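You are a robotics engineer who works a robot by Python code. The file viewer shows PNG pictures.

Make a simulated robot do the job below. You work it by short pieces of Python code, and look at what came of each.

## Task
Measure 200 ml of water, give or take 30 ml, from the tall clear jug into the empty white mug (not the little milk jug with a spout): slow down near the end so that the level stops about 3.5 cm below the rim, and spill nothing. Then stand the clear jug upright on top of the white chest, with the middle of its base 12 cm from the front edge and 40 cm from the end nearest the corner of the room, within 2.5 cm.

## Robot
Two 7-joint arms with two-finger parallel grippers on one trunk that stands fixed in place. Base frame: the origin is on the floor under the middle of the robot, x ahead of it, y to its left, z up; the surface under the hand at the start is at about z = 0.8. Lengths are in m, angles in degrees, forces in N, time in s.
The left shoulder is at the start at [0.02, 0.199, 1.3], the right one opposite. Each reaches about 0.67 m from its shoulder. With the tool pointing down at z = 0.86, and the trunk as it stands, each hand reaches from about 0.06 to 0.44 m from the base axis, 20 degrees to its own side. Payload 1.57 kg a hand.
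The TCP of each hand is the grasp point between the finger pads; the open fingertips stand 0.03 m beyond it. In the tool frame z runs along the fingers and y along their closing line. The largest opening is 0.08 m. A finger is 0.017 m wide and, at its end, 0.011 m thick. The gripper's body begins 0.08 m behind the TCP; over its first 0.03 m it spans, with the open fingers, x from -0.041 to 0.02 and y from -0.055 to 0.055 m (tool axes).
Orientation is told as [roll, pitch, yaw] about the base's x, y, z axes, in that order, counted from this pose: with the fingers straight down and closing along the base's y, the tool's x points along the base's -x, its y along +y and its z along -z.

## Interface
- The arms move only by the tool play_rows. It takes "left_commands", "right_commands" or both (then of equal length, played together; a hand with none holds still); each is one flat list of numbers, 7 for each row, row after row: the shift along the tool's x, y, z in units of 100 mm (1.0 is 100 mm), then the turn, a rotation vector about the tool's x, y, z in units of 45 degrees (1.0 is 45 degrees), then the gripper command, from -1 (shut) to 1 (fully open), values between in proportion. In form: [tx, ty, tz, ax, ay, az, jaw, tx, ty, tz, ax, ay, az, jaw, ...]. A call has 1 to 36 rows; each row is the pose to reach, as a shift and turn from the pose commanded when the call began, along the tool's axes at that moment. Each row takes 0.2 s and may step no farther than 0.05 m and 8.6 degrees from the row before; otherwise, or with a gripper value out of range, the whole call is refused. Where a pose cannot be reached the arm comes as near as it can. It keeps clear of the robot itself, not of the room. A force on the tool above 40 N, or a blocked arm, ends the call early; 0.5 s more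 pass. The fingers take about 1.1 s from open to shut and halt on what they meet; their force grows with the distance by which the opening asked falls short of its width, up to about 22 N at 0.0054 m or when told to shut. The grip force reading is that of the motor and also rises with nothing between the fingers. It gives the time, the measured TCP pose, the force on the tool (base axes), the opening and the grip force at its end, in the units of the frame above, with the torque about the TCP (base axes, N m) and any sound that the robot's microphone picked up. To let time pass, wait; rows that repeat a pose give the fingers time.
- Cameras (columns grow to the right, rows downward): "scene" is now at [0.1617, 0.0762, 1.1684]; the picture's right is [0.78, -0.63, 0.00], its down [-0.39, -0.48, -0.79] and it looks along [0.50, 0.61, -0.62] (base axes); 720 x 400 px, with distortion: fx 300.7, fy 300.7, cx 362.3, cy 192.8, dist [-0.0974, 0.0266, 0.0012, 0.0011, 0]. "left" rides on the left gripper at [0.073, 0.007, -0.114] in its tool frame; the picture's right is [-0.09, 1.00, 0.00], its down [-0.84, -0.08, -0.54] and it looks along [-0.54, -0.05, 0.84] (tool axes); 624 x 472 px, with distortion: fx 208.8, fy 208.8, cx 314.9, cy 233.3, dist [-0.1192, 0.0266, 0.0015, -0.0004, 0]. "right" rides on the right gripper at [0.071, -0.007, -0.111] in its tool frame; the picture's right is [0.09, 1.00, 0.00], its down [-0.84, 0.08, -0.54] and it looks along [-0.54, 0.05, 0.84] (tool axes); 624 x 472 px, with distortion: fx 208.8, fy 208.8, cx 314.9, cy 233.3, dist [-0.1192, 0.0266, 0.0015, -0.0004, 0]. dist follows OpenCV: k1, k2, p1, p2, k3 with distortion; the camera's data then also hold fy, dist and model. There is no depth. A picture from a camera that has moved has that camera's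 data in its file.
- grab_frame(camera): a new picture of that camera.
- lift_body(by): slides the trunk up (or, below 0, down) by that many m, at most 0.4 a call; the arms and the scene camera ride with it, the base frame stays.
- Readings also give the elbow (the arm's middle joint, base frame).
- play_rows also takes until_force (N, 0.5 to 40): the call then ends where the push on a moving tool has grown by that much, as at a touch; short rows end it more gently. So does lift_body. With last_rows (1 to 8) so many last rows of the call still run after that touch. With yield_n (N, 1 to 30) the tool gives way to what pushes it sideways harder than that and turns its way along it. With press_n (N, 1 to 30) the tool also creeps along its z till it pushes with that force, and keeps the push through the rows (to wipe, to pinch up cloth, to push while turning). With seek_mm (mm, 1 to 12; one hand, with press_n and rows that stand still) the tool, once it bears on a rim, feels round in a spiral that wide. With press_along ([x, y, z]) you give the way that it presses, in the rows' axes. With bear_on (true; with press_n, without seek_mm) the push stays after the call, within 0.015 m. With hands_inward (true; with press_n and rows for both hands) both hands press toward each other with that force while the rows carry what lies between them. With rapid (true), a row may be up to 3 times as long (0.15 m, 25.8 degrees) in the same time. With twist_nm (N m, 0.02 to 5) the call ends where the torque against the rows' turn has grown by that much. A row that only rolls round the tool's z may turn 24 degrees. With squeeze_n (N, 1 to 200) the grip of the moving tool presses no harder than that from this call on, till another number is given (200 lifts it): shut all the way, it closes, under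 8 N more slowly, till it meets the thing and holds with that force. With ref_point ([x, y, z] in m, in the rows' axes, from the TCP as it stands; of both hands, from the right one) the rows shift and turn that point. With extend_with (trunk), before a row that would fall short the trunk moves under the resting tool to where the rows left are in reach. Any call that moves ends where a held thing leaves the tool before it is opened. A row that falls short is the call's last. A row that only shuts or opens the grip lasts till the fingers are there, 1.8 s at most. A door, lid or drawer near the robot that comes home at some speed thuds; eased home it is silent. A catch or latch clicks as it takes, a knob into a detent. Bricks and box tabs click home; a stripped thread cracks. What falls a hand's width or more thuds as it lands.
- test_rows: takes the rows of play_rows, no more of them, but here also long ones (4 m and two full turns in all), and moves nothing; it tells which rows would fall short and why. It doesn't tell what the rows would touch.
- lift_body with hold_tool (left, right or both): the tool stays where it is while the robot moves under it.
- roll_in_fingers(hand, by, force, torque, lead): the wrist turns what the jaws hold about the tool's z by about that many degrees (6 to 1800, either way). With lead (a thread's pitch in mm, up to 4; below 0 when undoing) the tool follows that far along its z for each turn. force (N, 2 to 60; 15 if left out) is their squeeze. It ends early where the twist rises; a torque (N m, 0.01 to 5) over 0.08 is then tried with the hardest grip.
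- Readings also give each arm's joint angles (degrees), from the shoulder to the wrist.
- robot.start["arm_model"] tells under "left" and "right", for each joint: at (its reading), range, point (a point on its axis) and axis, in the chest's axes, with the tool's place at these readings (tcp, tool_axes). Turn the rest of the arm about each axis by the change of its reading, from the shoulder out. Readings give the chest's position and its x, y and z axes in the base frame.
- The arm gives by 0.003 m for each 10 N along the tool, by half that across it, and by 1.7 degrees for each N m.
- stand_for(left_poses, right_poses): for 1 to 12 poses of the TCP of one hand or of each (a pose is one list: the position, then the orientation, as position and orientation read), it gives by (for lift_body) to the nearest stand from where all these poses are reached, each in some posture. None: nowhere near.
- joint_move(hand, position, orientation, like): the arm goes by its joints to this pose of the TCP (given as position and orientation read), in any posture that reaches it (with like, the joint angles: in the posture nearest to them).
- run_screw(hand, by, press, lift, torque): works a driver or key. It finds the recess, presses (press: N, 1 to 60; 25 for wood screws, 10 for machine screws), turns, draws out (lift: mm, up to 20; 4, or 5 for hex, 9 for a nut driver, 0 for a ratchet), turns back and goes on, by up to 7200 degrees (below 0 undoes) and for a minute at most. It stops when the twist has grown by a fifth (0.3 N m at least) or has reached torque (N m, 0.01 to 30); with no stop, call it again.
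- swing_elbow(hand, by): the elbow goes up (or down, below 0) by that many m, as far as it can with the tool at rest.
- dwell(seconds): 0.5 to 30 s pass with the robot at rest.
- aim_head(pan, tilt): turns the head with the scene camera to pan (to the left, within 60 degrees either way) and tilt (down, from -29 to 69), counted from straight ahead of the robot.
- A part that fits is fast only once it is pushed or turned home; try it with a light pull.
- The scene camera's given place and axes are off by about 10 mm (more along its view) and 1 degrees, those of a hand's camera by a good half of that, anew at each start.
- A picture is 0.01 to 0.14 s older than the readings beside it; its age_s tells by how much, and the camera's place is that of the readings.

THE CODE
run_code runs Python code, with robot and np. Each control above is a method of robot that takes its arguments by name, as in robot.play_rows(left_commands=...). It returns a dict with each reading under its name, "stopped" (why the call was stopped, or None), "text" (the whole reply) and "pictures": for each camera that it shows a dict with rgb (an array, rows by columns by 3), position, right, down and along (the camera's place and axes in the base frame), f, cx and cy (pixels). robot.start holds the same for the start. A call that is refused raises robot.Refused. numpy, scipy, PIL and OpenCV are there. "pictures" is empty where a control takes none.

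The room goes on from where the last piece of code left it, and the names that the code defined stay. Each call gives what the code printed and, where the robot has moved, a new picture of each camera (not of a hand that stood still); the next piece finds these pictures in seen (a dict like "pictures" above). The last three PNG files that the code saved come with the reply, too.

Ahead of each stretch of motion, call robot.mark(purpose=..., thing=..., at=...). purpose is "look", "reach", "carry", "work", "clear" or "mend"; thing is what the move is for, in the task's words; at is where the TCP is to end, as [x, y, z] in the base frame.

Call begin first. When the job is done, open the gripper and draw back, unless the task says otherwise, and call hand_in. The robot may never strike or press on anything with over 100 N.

Request:
begin()

```text
The code runs in /workdir/runs/start0.
clock: 0.0
left_position: [0.2494, 0.3535, 1.1053]
left_orientation: [-0.1, -0.1, 0.0]
left_contact_force: [-0.4, -0.6, 0.4]
left_moment: [0.02, 0.0, 0.02]
left_width: 0.0802
left_grasp_force: 0.1
left_joint angles: [0.4, 87.3, 5.4, 119.5, 90.5, -96.3, 29.5]
left_elbow: [0.0478, 0.4359, 1.2918]
right_position: [0.2937, 0.0246, 1.1579]
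right_orientation: [0.0, 0.0, 0.1]
right_contact_force: [-0.1, 0.0, 0.1]
right_moment: [0.03, -0.03, 0.01]
right_width: 0.08
right_grasp_force: 0.1
right_joint angles: [85.7, 1.7, -68.9, 91.1, 85.8, -111.0, 87.7]
right_elbow: [0.258, -0.1822, 1.2901]
trunk travel left (down, up): [-0.675, 0.565]
chest position: [0.0004, 0.0007, 1.2995]
chest axes: [[1.0, 0.0, 0.0], [0.0, 1.0, 0.0], [0.0, 0.0, 1.0]]
head pan, tilt: [50.9, 38.2]
at 0 s; pictures: scene, right, left
```

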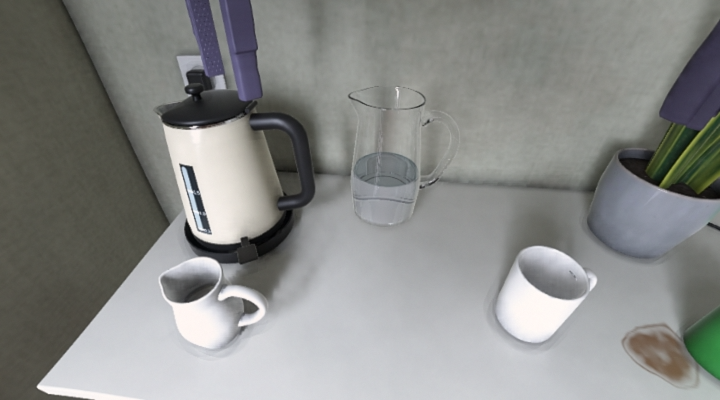

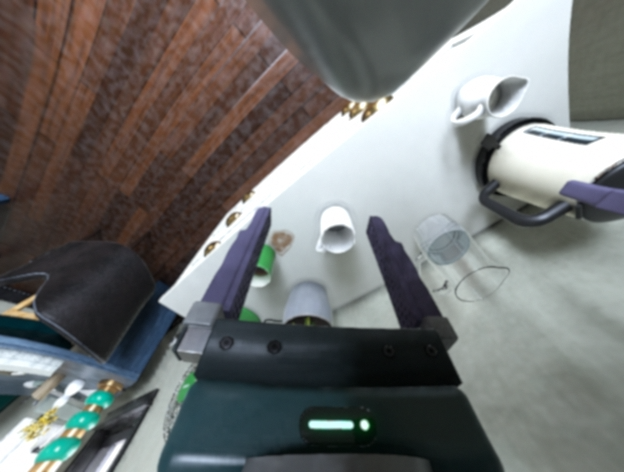

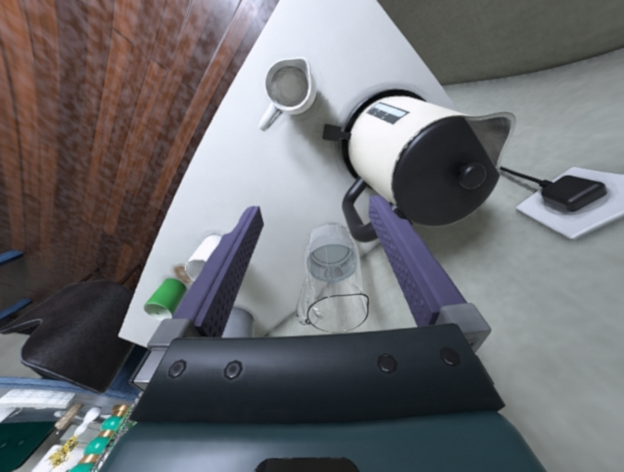

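```python
import cv2, json
from PIL import Image
s=robot.start
print(s.keys())
for k,v in s['pictures'].items():
    print(k,{a:(b if a!='rgb' else b.shape) for a,b in v.items()})
print(s['arm_model'])
P0=s['pictures']
for k in P0:
    Image.fromarray(P0[k]['rgb']).save(f'start_{k}.png')
def zoom(p,x0,y0,x1,y1,sc,name,grid=True):
    im=p['rgb'][y0:y1,x0:x1]
    im=cv2.resize(im,None,fx=sc,fy=sc,interpolation=cv2.INTER_CUBIC).copy()
    if grid:
        step=20 if (x1-x0)>120 else 10
        for x in range((x0//step+1)*step,x1,step):
            X=int((x-x0+0.5)*sc); cv2.line(im,(X,0),(X,8),(255,0,0),1); cv2.putText(im,str(x),(X-12,20),cv2.FONT_HERSHEY_SIMPLEX,0.38,(255,0,0),1)
        for y in range((y0//step+1)*step,y1,step):
            Y=int((y-y0+0.5)*sc); cv2.line(im,(0,Y),(8,Y),(255,0,0),1); cv2.putText(im,str(y),(10,Y+4),cv2.FONT_HERSHEY_SIMPLEX,0.38,(255,0,0),1)
    Image.fromarray(im).save(name)
zoom(P0['scene'],0,0,720,400,2,'z_scene.png')
zoom(P0['right'],0,0,624,472,2,'z_right.png')
zoom(P0['left'],0,0,624,472,2,'z_left.png')
```

```text
dict_keys(['stopped', 'text', 'clock', 'left_position', 'left_orientation', 'left_contact_force', 'left_moment', 'left_width', 'left_grasp_force', 'left_joint angles', 'left_elbow', 'right_position', 'right_orientation', 'right_contact_force', 'right_moment', 'right_width', 'right_grasp_force', 'right_joint angles', 'right_elbow', 'trunk travel left (down, up)', 'chest position', 'chest axes', 'head pan, tilt', 'pictures', 'arm_model'])
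scene {'position': array([0.1617, 0.0762, 1.1684]), 'right': array([ 0.7765, -0.6301,  0.    ]), 'down': array([-0.3894, -0.4799, -0.7862]), 'along': array([ 0.4953,  0.6105, -0.618 ]), 'f': 300.7, 'cx': 362.3, 'cy': 192.8, 'fy': 300.7, 'dist': array([-0.0974,  0.0266,  0.0012,  0.0011,  0.    ]), 'model': 'radial', 'age_s': 0.101, 'rgb': (400, 720, 3)}
right {'position': array([0.2231, 0.0176, 1.2688]), 'right': array([-9.300e-02,  9.957e-01, -4.000e-04]), 'down': array([0.8364, 0.0783, 0.5425]), 'along': array([ 0.5402,  0.0501, -0.84  ]), 'f': 208.8, 'cx': 314.9, 'cy': 233.3, 'fy': 208.8, 'dist': array([-0.1192,  0.0266,  0.0015, -0.0004,  0.    ]), 'model': 'radial', 'age_s': 0.126, 'rgb': (472, 624, 3)}
left {'position': array([0.1765, 0.36  , 1.22  ]), 'right': array([ 0.0912,  0.9958, -0.0015]), 'down': array([ 0.8366, -0.0759,  0.5425]), 'along': array([ 0.5401, -0.0508, -0.84  ]), 'f': 208.8, 'cx': 314.9, 'cy': 233.3, 'fy': 208.8, 'dist': array([-0.1192,  0.0266,  0.0015, -0.0004,  0.    ]), 'model': 'radial', 'age_s': 0.106, 'rgb': (472, 624, 3)}
{'left': {'at': [0.41, 87.3, 5.36, 119.52, 90.48, -96.35, 29.45], 'range': [[-66.0, 170.0], [-23.0, 147.0], [-147.0, 147.0], [2.0, 144.0], [-164.0, 164.0], [-115.0, 115.0], [-172.0, 172.0]], 'point': [[0.02, 0.1378, 0.0], [0.02, 0.1989, 0.0], [0.02, 0.2706, -0.0034], [0.0461, 0.438, -0.0087], [0.1202, 0.4263, -0.0006], [0.2501, 0.353, 0.016], [0.2501, 0.353, -0.039]], 'axis': [[0.0, -1.0, 0.0], [1.0, 0.0, 0.0071], [-0.0003, -0.9989, 0.0472], [0.1005, -0.047, -0.9938], [-0.8656, 0.4883, -0.1106], [-0.4913, -0.871, 0.0], [-0.0001, 0.0, 1.0]], 'slides': [False, False, False, False, False, False, False], 'tcp': [0.2502, 0.353, -0.194], 'tool_axes': [[-1.0, -0.0005, -0.0001], [-0.0005, 1.0, 0.0], [0.0001, 0.0, -1.0]]}, 'right':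 {'at': [85.69, 1.7, -68.89, 91.07, 85.79, -111.0, 87.74], 'range': [[-66.0, 170.0], [-23.0, 147.0], [-147.0, 147.0], [2.0, 144.0], [-164.0, 164.0], [-115.0, 115.0], [-172.0, 172.0]], 'point': [[0.02, -0.1378, 0.0], [0.02, -0.1989, 0.0], [0.0915, -0.2011, -0.0054], [0.2598, -0.1816, -0.0086], [0.2885, -0.116, 0.0149], [0.2939, 0.0241, 0.0687], [0.2939, 0.0241, 0.0137]], 'axis': [[0.0, -1.0, 0.0], [-0.0752, 0.0, -0.9972], [0.9967, -0.0296, -0.0752], [0.0595, -0.36, 0.9311], [0.036, 0.9329, 0.3584], [0.9993, -0.0386, 0.0001], [0.0001, 0.0, -1.0]], 'slides': [False, False, False, False, False, False, False], 'tcp': [0.294, 0.0241, -0.1413], 'tool_axes': [[-1.0, -0.0009, -0.0001], [-0.0009, 1.0, 0.0], [0.0001, 0.0, -1.0]]}}
at 0 s; pictures: z_scene.png, z_right.png, z_left.png
```

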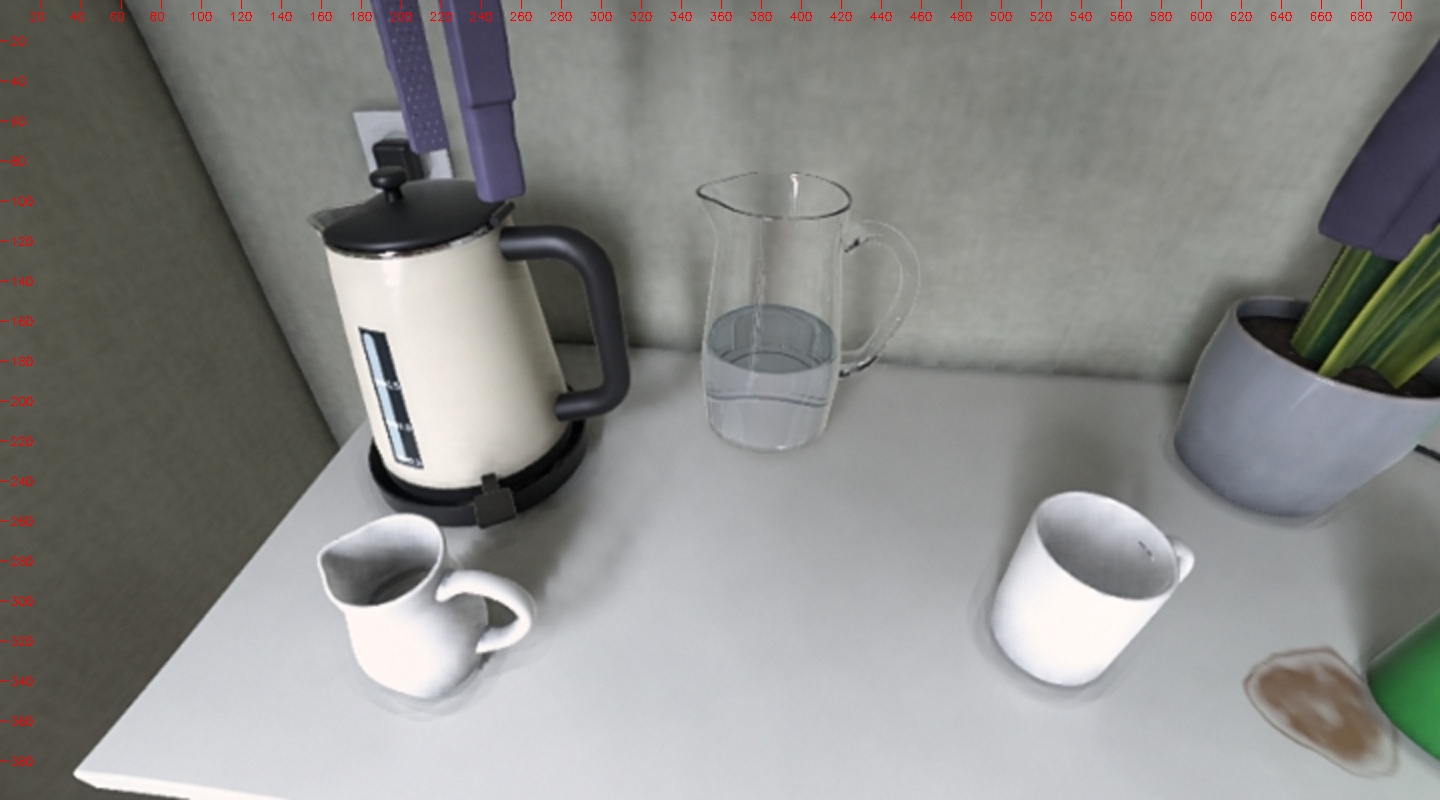

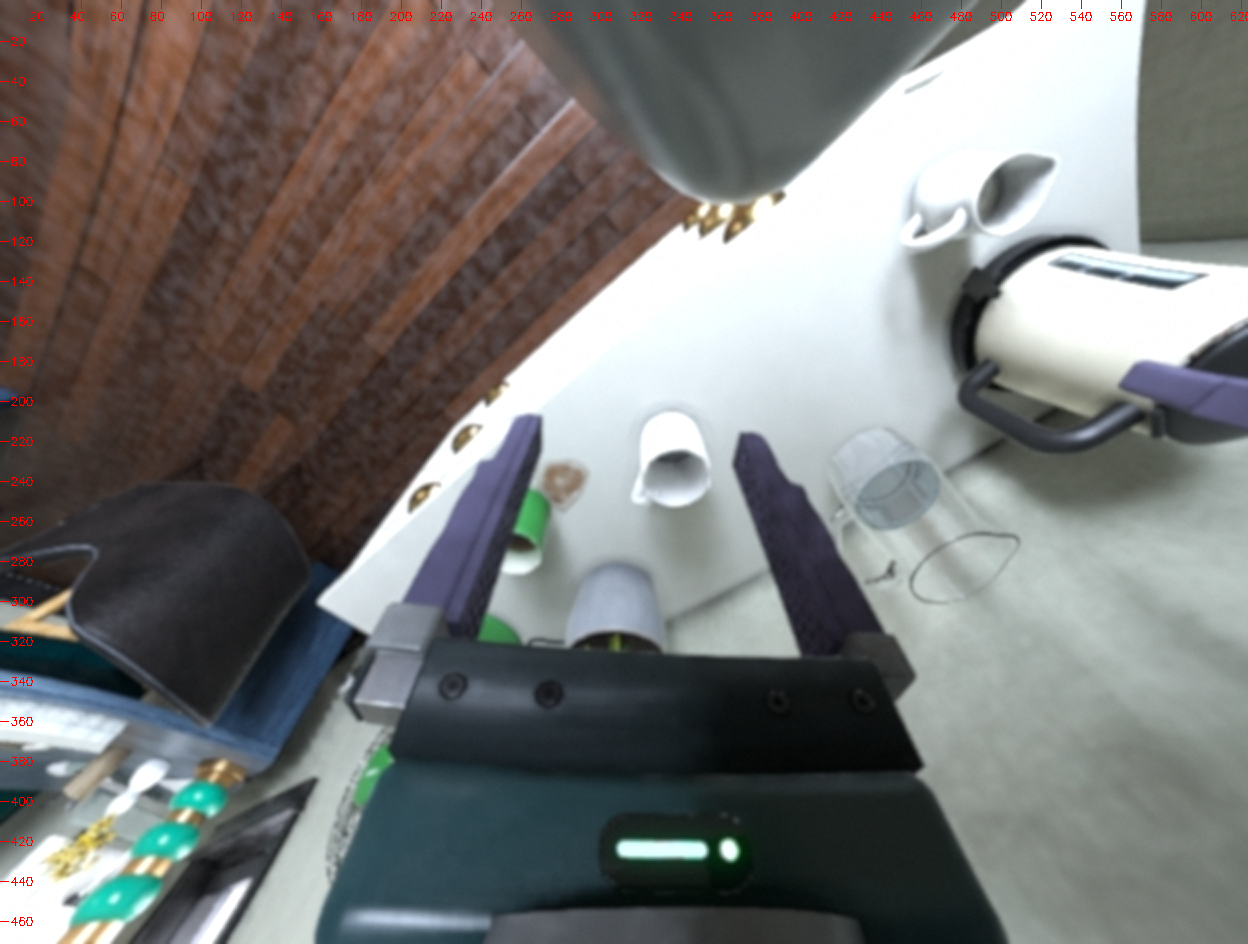

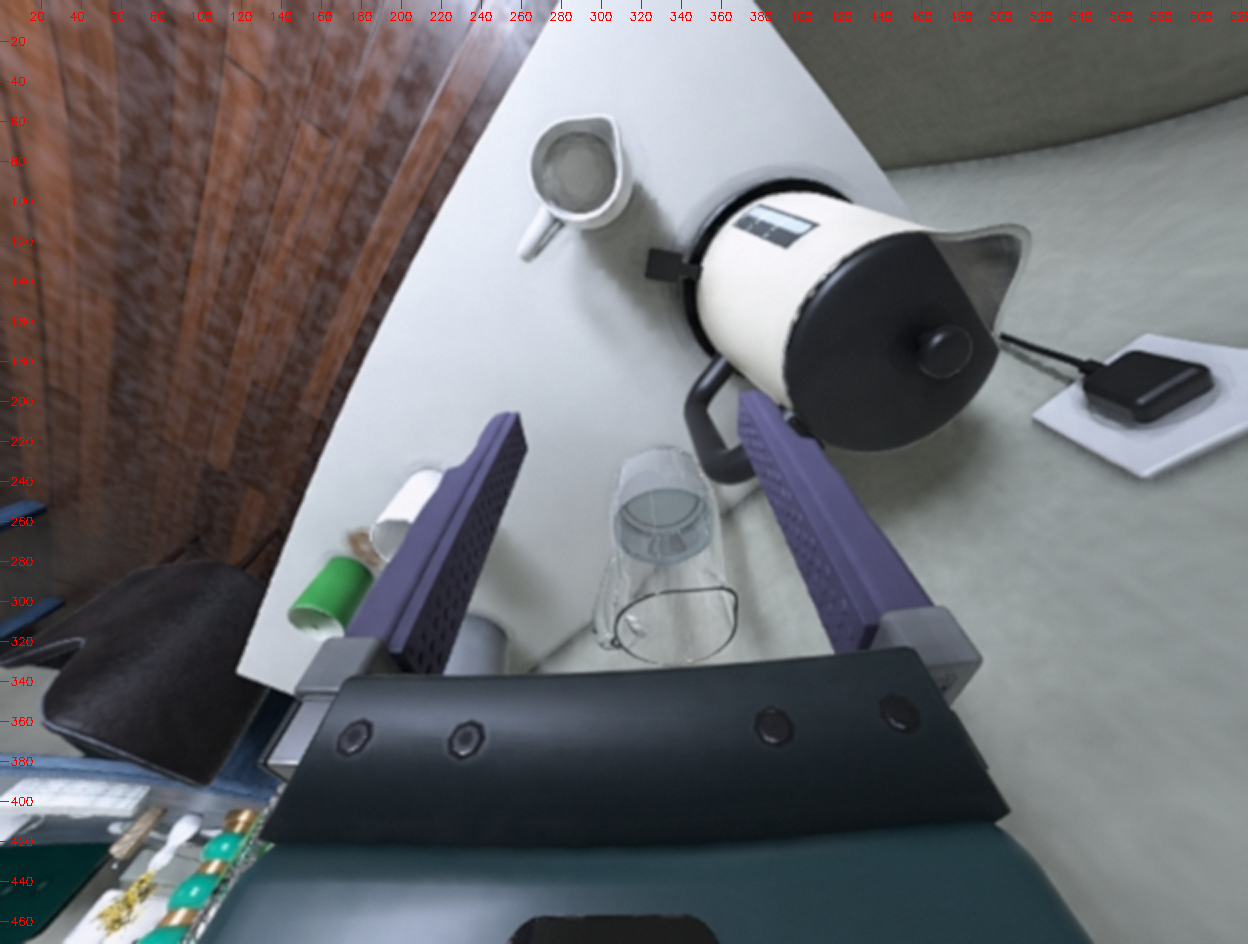

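```python
from scipy.spatial.transform import Rotation as Rot
from scipy.optimize import least_squares
np.set_printoptions(precision=4,suppress=True)
def avg(cam,n=6):
    fs=[]
    for i in range(n):
        r=robot.grab_frame(camera=cam); p=r['pictures'][cam]; fs.append(p['rgb'].astype(float))
    p=dict(p); p['rgb']=np.clip(np.mean(fs,0)+0.5,0,255).astype(np.uint8); return p
def Kd(p): return np.array([[p['f'],0,p['cx']],[0,p['fy'],p['cy']],[0,0,1.]]),np.array(p['dist'],float)
def Rc(p): return np.array([p['right'],p['down'],p['along']]).T
def ray(p,uv):
    K,D=Kd(p)
    uv=np.array(uv,float).reshape(-1,1,2)
    n=cv2.undistortPointsIter(uv,K,D,None,None,(3,100,1e-10)).reshape(-1,2)
    d=np.c_[n,np.ones(len(n))]@Rc(p).T
    return d/np.linalg.norm(d,axis=1,keepdims=True)
def onz(p,uv,z):
    d=ray(p,uv); t=(z-p['position'][2])/d[:,2]
    return p['position']+d*t[:,None]
def proj(p,X):
    K,D=Kd(p)
    X=np.array(X,float).reshape(-1,3)
    c=(X-p['position'])@Rc(p)
    uv,_=cv2.projectPoints(c.reshape(-1,1,3),np.zeros(3),np.zeros(3),K,D)
    return uv.reshape(-1,2)
def tri(obs):
    A=np.zeros((3,3));b=np.zeros(3)
    for p,uv in obs:
        d=ray(p,uv)[0]; M=np.eye(3)-np.outer(d,d); A+=M; b+=M@p['position']
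    X=np.linalg.solve(A,b)
    return X,[np.round(proj(p,X)[0]-np.array(uv),1) for p,uv in obs]
A0={c:avg(c) for c in ['scene','left','right']}
zoom(A0['scene'],330,70,480,240,6,'a.png')
zoom(A0['right'],400,200,530,320,8,'b.png')
zoom(A0['left'],280,210,390,345,8,'c.png')
```

```text
at 0 s; pictures: a.png, b.png, c.png
```

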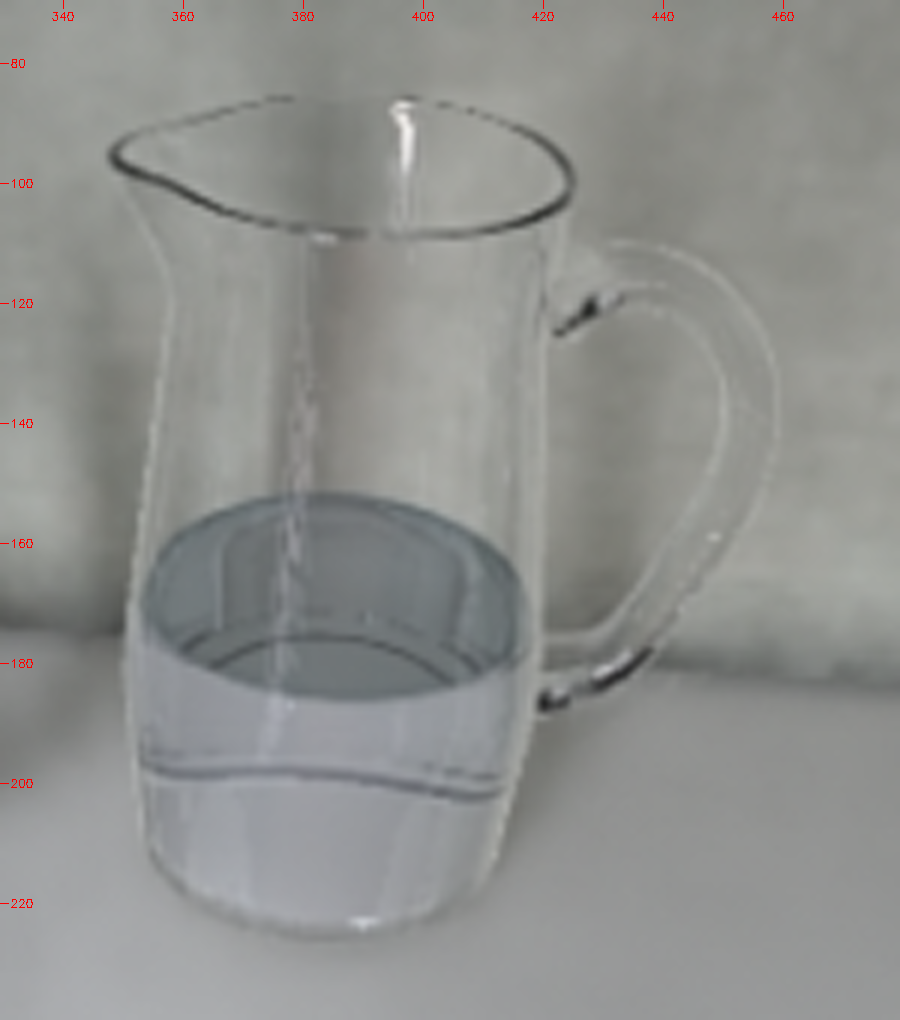

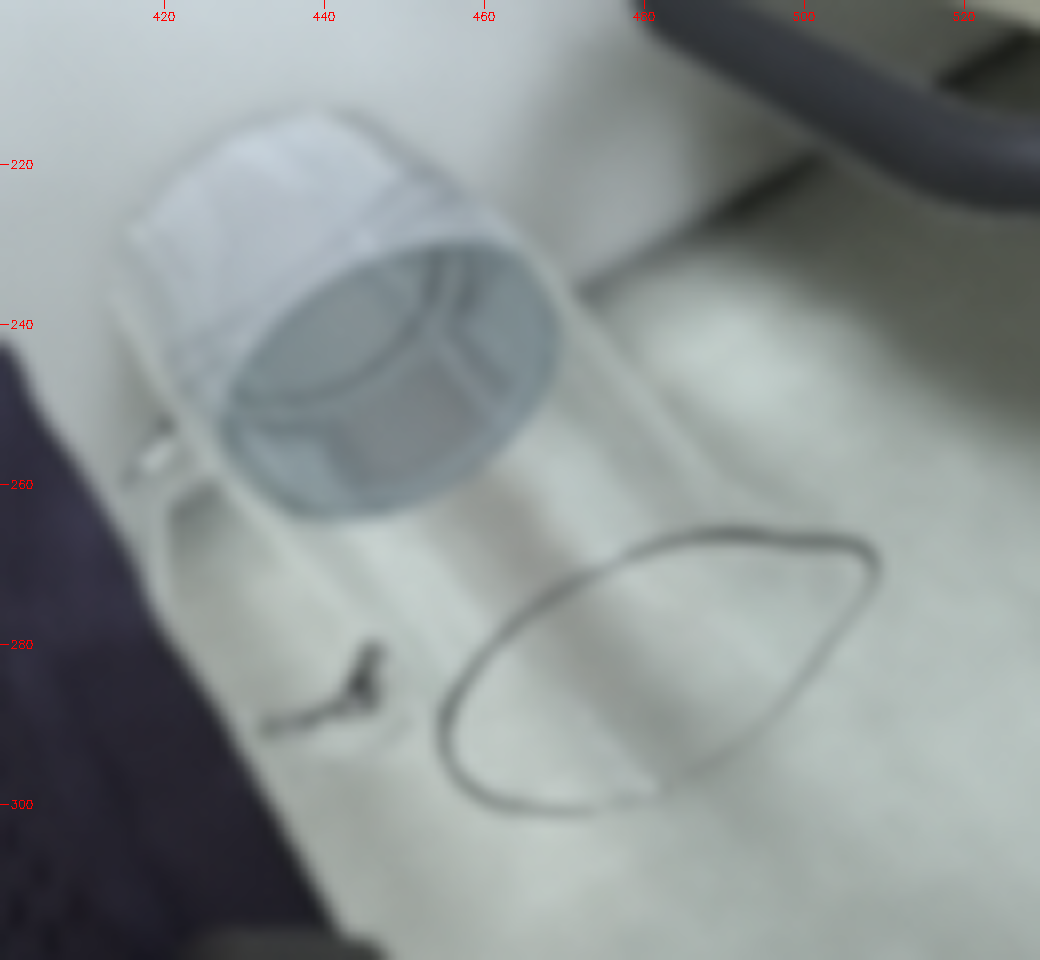

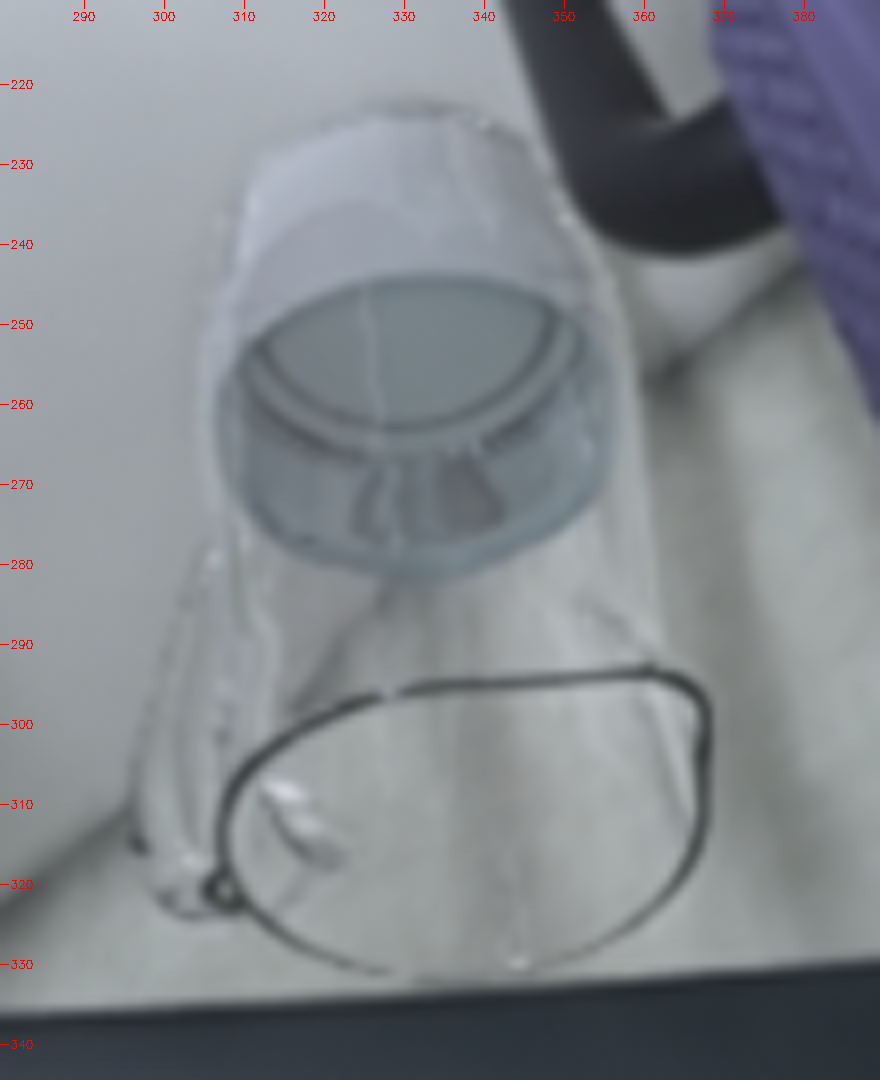

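```python
zoom(A0['scene'],480,230,610,360,8,'a.png')
zoom(A0['right'],250,195,370,305,8,'b.png')
zoom(A0['left'],110,215,240,350,7,'c.png')
S,L,R_=A0['scene'],A0['left'],A0['right']
print('spout',tri([(S,(347.8,95.5)),(R_,(509,269.5)),(L,(366.5,295.5))]))
print('water c',tri([(S,(385,168.5)),(R_,(448.3,247)),(L,(331.5,262.5))]))
print('milk spout',tri([(S,(159,278)),(R_,(528,80)),(L,(306,58))]))
print('knob',tri([(S,(193.5,87)),(L,(472.5,175.5))]))
print('mug top',tri([(S,(553,271.5)),(R_,(337,238.5))]))
print('far corner',tri([(L,(118.5,336)),(R_,(158.5,301))]))
```

```text
spout (array([0.429 , 0.4164, 1.0085]), [array([9.9, 1.3]), array([ 7.7, -2.6]), array([ 0.9, -1.3])])
water c (array([0.4672, 0.3701, 0.8872]), [array([8.3, 1.1]), array([ 4.8, -3.1]), array([1.1, 0.4])])
milk spout (array([0.1239, 0.3534, 0.9019]), [array([17.2, -1.7]), array([ 15.2, -15.9]), array([0.1, 2.5])])
knob (array([0.232 , 0.4907, 1.052 ]), [array([ 3.5, -2. ]), array([ 0.8, -5.9])])
mug top (array([0.4995, 0.0983, 0.8558]), [array([0.9, 1.4]), array([0.7, 0.4])])
far corner (array([ 0.8346, -0.4739,  0.8295]), [array([-0. ,  0.3]), array([-0. , -0.3])])
at 0 s; pictures: a.png, b.png, c.png
```

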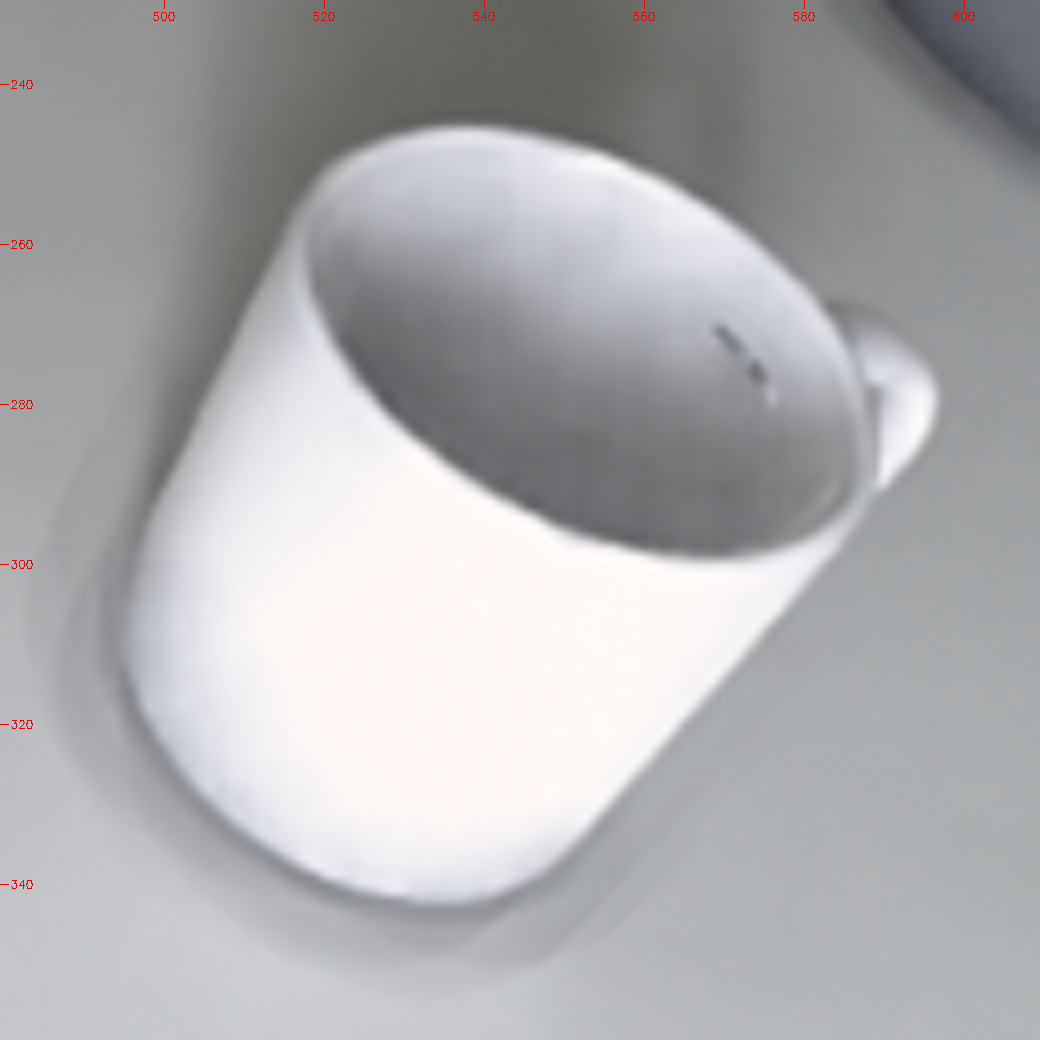

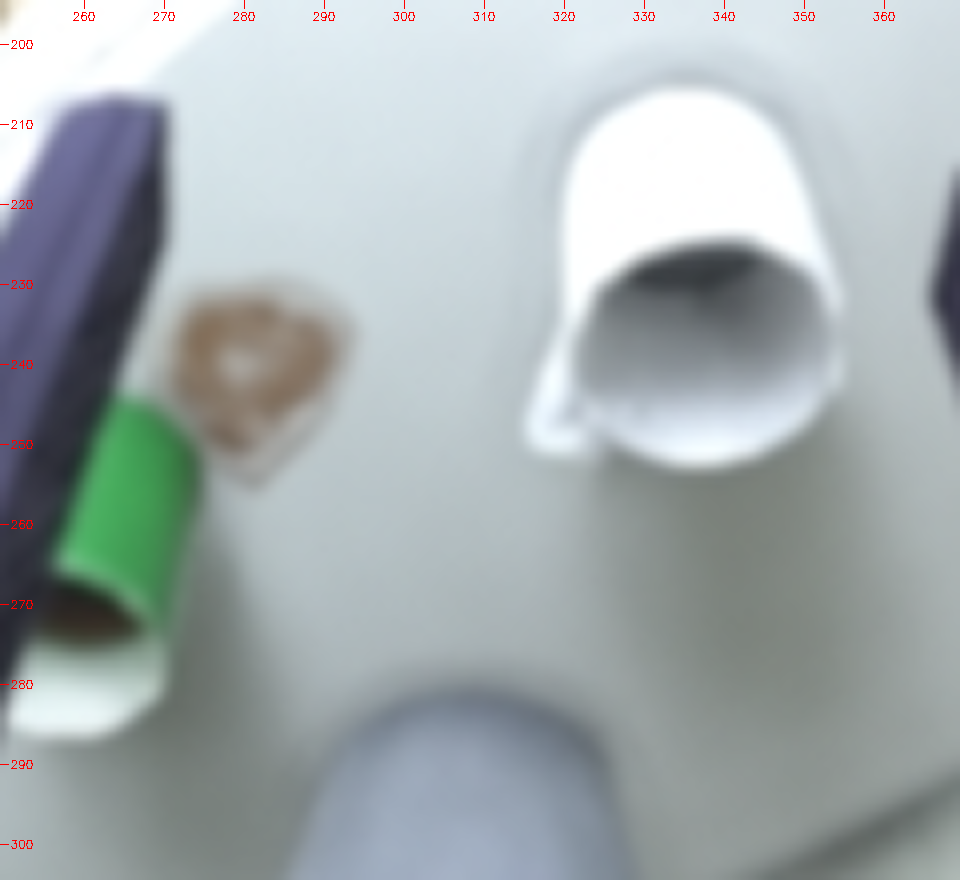

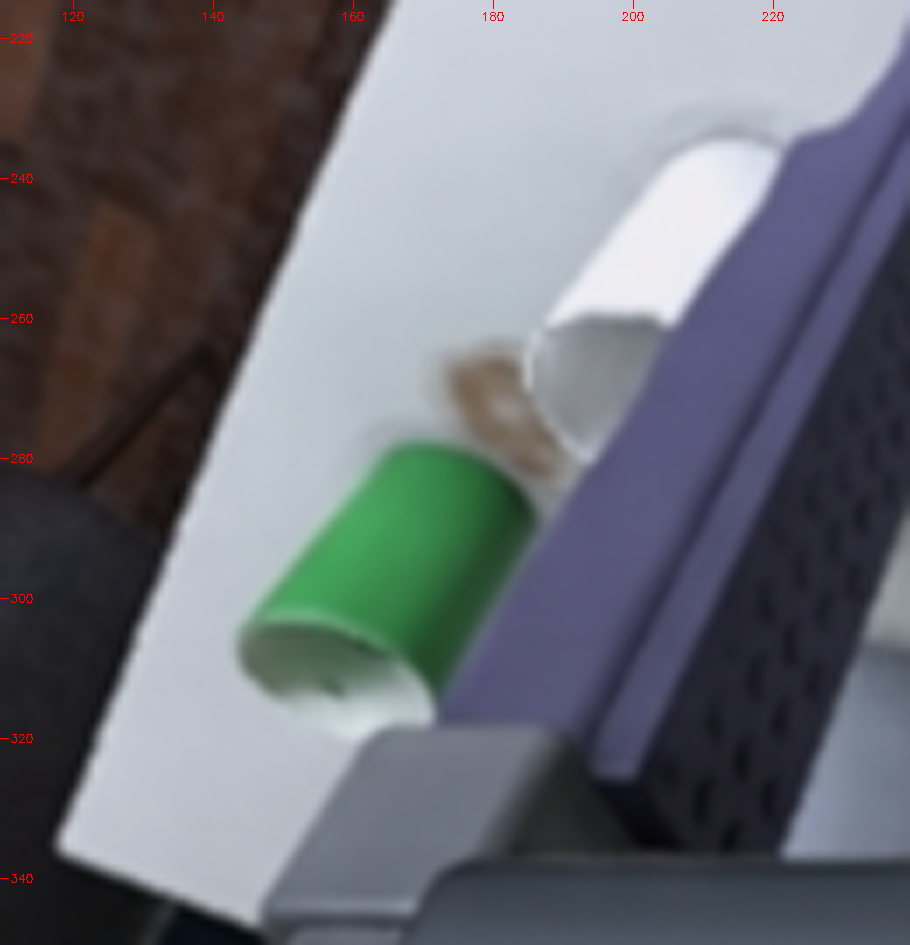

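```python
R0=np.diag([-1.,1,-1])
def Rtool(o): return Rot.from_euler('xyz',o,degrees=True).as_matrix()@R0
def tips(pos,o,w=0.08):
    Rt=Rtool(o); 
    return np.array([np.array(pos)+Rt@np.array([sx*0.0085,sy*(w/2+t),0.03]) for sy in(-1,1) for t in (0,0.011) for sx in (-1,1)])
tl=tips(s['left_position'],s['left_orientation']); tr=tips(s['right_position'],s['right_orientation'])
def over(p,pts,col=(255,0,0)):
    return p,pts
def zoom(p,x0,y0,x1,y1,sc,name,pts=None,lines=None,gain=None):
    im=p['rgb'][y0:y1,x0:x1]
    if gain: 
        f=im.astype(float); lo,hi=gain; im=np.clip((f-lo)/(hi-lo)*255,0,255).astype(np.uint8)
    im=cv2.resize(im,None,fx=sc,fy=sc,interpolation=cv2.INTER_CUBIC).copy()
    step=20 if (x1-x0)>140 else 10
    if (x1-x0)>400: step=40
    for x in range((x0//step+1)*step,x1,step):
        X=int((x-x0+0.5)*sc); cv2.line(im,(X,0),(X,8),(255,0,0),1); cv2.putText(im,str(x),(X-12,20),cv2.FONT_HERSHEY_SIMPLEX,0.38,(255,0,0),1)
    for y in range((y0//step+1)*step,y1,step):
        Y=int((y-y0+0.5)*sc); cv2.line(im,(0,Y),(8,Y),(255,0,0),1); cv2.putText(im,str(y),(10,Y+4),cv2.FONT_HERSHEY_SIMPLEX,0.38,(255,0,0),1)
    f=lambda uv:(int(np.clip((uv[0]-x0+0.5)*sc,-1e4,1e4)),int(np.clip((uv[1]-y0+0.5)*sc,-1e4,1e4)))
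    if pts is not None:
        for uv in pts: cv2.circle(im,f(uv),2,(255,0,0),-1)
    if lines is not None:
        cols=[(255,0,0),(0,200,0),(0,0,255),(255,160,0),(200,0,200),(0,200,200)]
        for i,ln in enumerate(lines):
            for a,b in zip(ln[:-1],ln[1:]): cv2.line(im,f(a),f(b),cols[i%6],1,cv2.LINE_AA)
    if name: Image.fromarray(im).save(name)
    return im
a=zoom(L,200,170,430,350,4,None,proj(L,tl)); b=zoom(R_,200,170,430,350,4,None,proj(R_,tr))
Image.fromarray(np.vstack([a,b])).save('a.png')
zoom(S,140,0,330,150,6,'b.png',proj(S,tl))
zoom(R_,440,40,624,240,5,'c.png',proj(R_,tl))
print(proj(S,tr))
```

```text
[[ 11537.1227   1608.8858]
 [ 26577.5738   4924.1241]
 [ 36592.0885   5689.8621]
 [119797.9004  24715.297 ]
 [   728.0119    139.2148]
 [   721.3233    156.4202]
 [   683.1554    127.2537]
 [   673.223     141.8914]]
at 0 s; pictures: a.png, b.png, c.png
```

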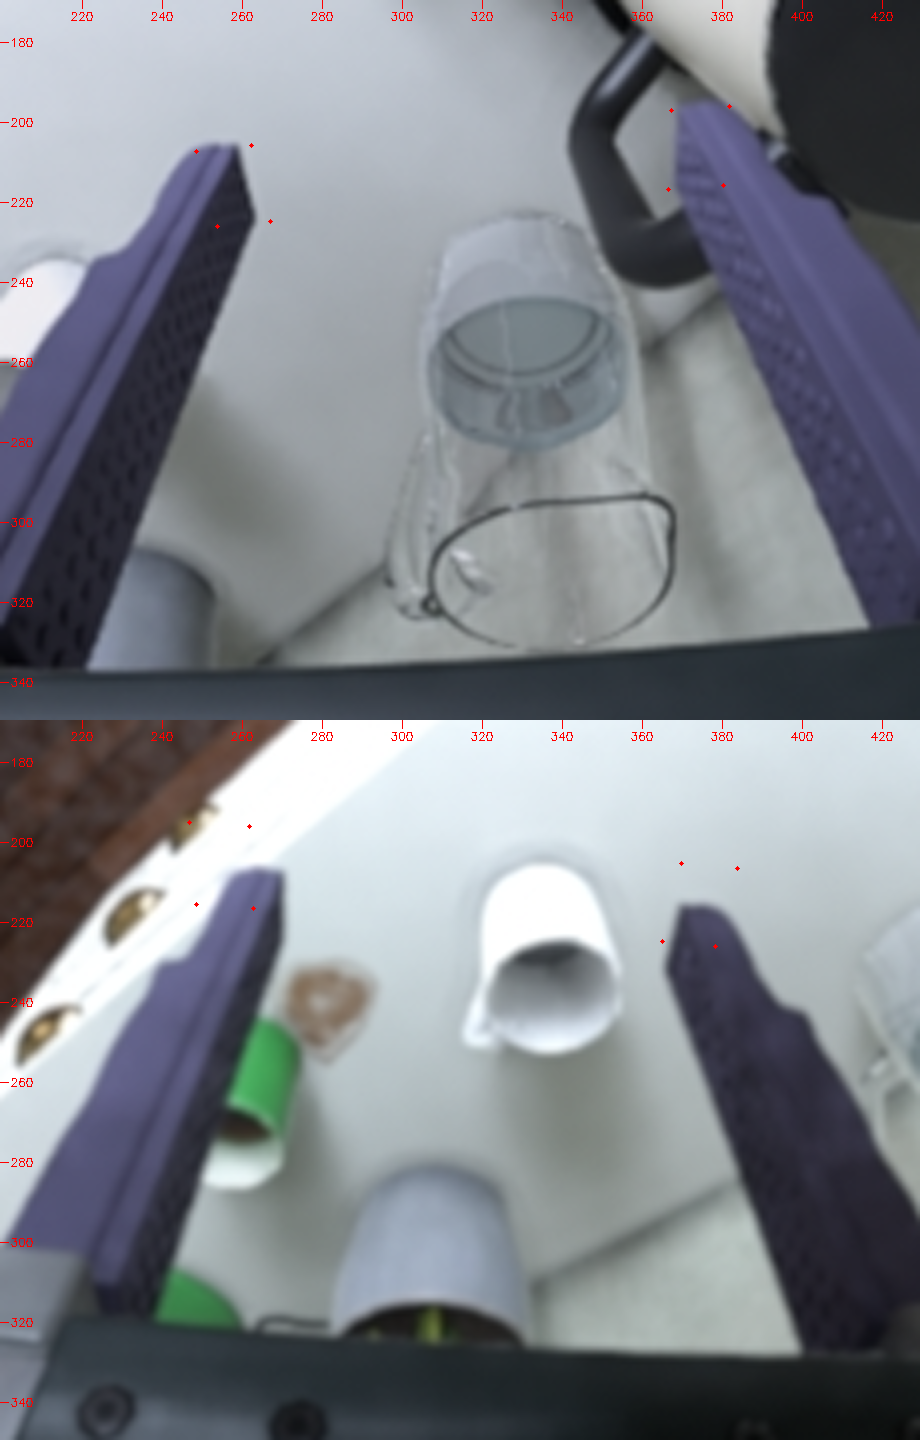

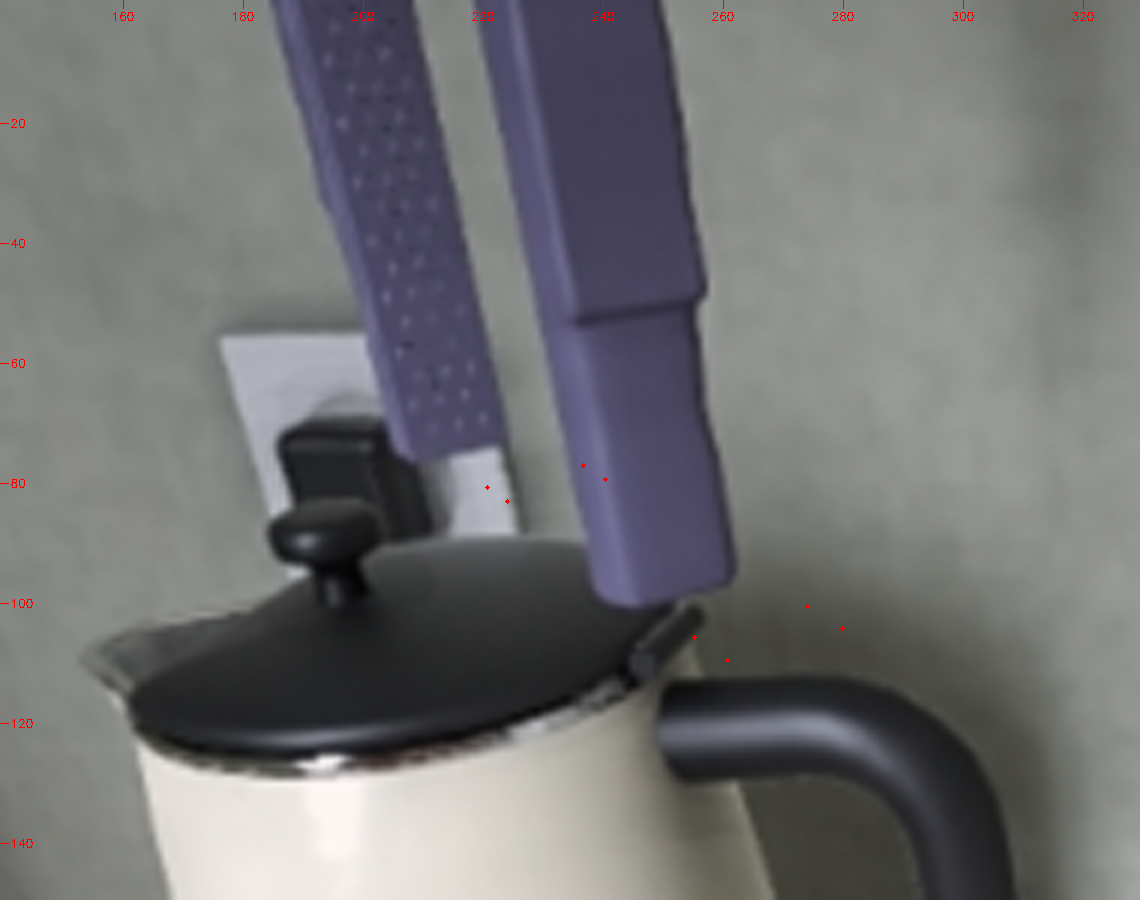

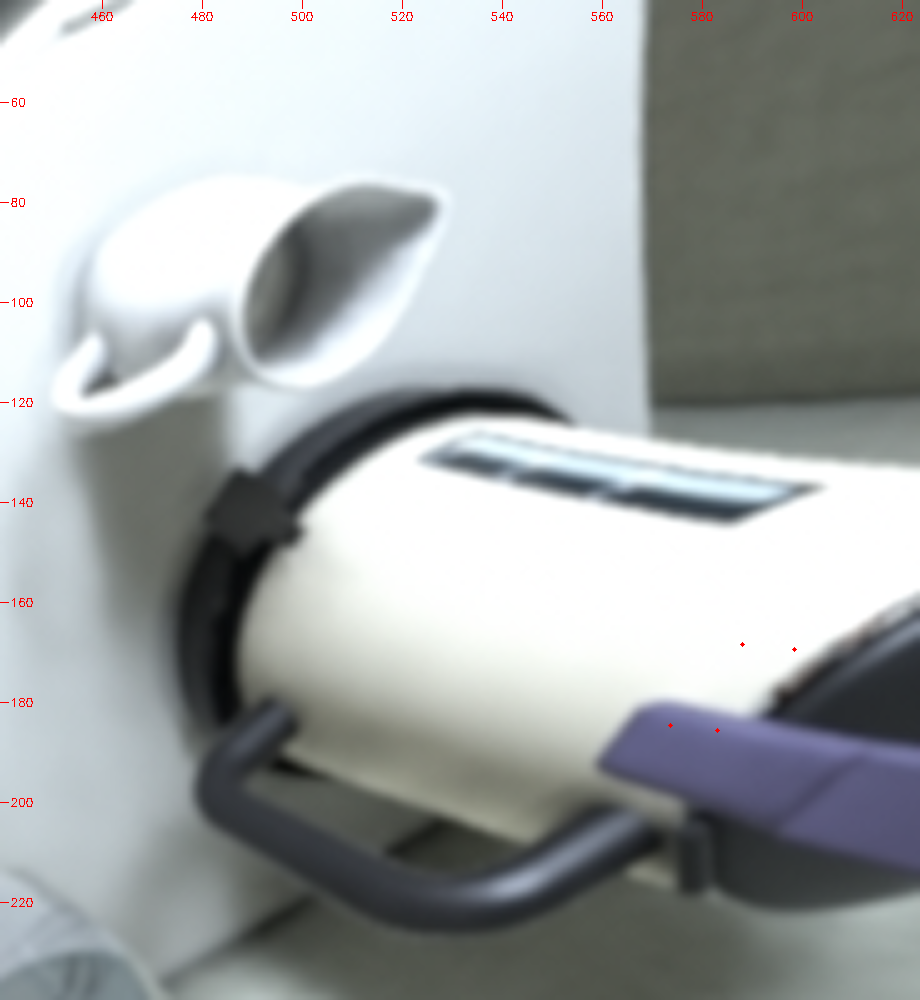

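```python
a=zoom(S,165,150,275,275,7,None); b=zoom(L,310,85,420,150,7,None); c=zoom(R_,475,110,615,160,7,None)
def stack(ims,name,horiz=False):
    if horiz:
        H=max(i.shape[0] for i in ims); out=np.hstack([np.pad(i,((0,H-i.shape[0]),(0,4),(0,0))) for i in ims])
    else:
        W=max(i.shape[1] for i in ims); out=np.vstack([np.pad(i,((0,4),(0,W-i.shape[1]),(0,0))) for i in ims])
    if name: Image.fromarray(out).save(name)
    return out
stack([a,stack([b,c],None)],'a.png',True)
a=zoom(S,600,300,720,400,7,None); b=zoom(S,640,60,720,140,7,None); c=zoom(S,20,350,160,400,7,None)
stack([stack([a,b],None,True),c],'b.png')
a=zoom(L,500,150,624,250,6,None); b=zoom(L,245,45,330,140,7,None); c=zoom(S,145,245,280,360,6,None)
stack([stack([a,b],None,True),c],'c.png')
```

```text
at 0 s; pictures: a.png, b.png, c.png
```

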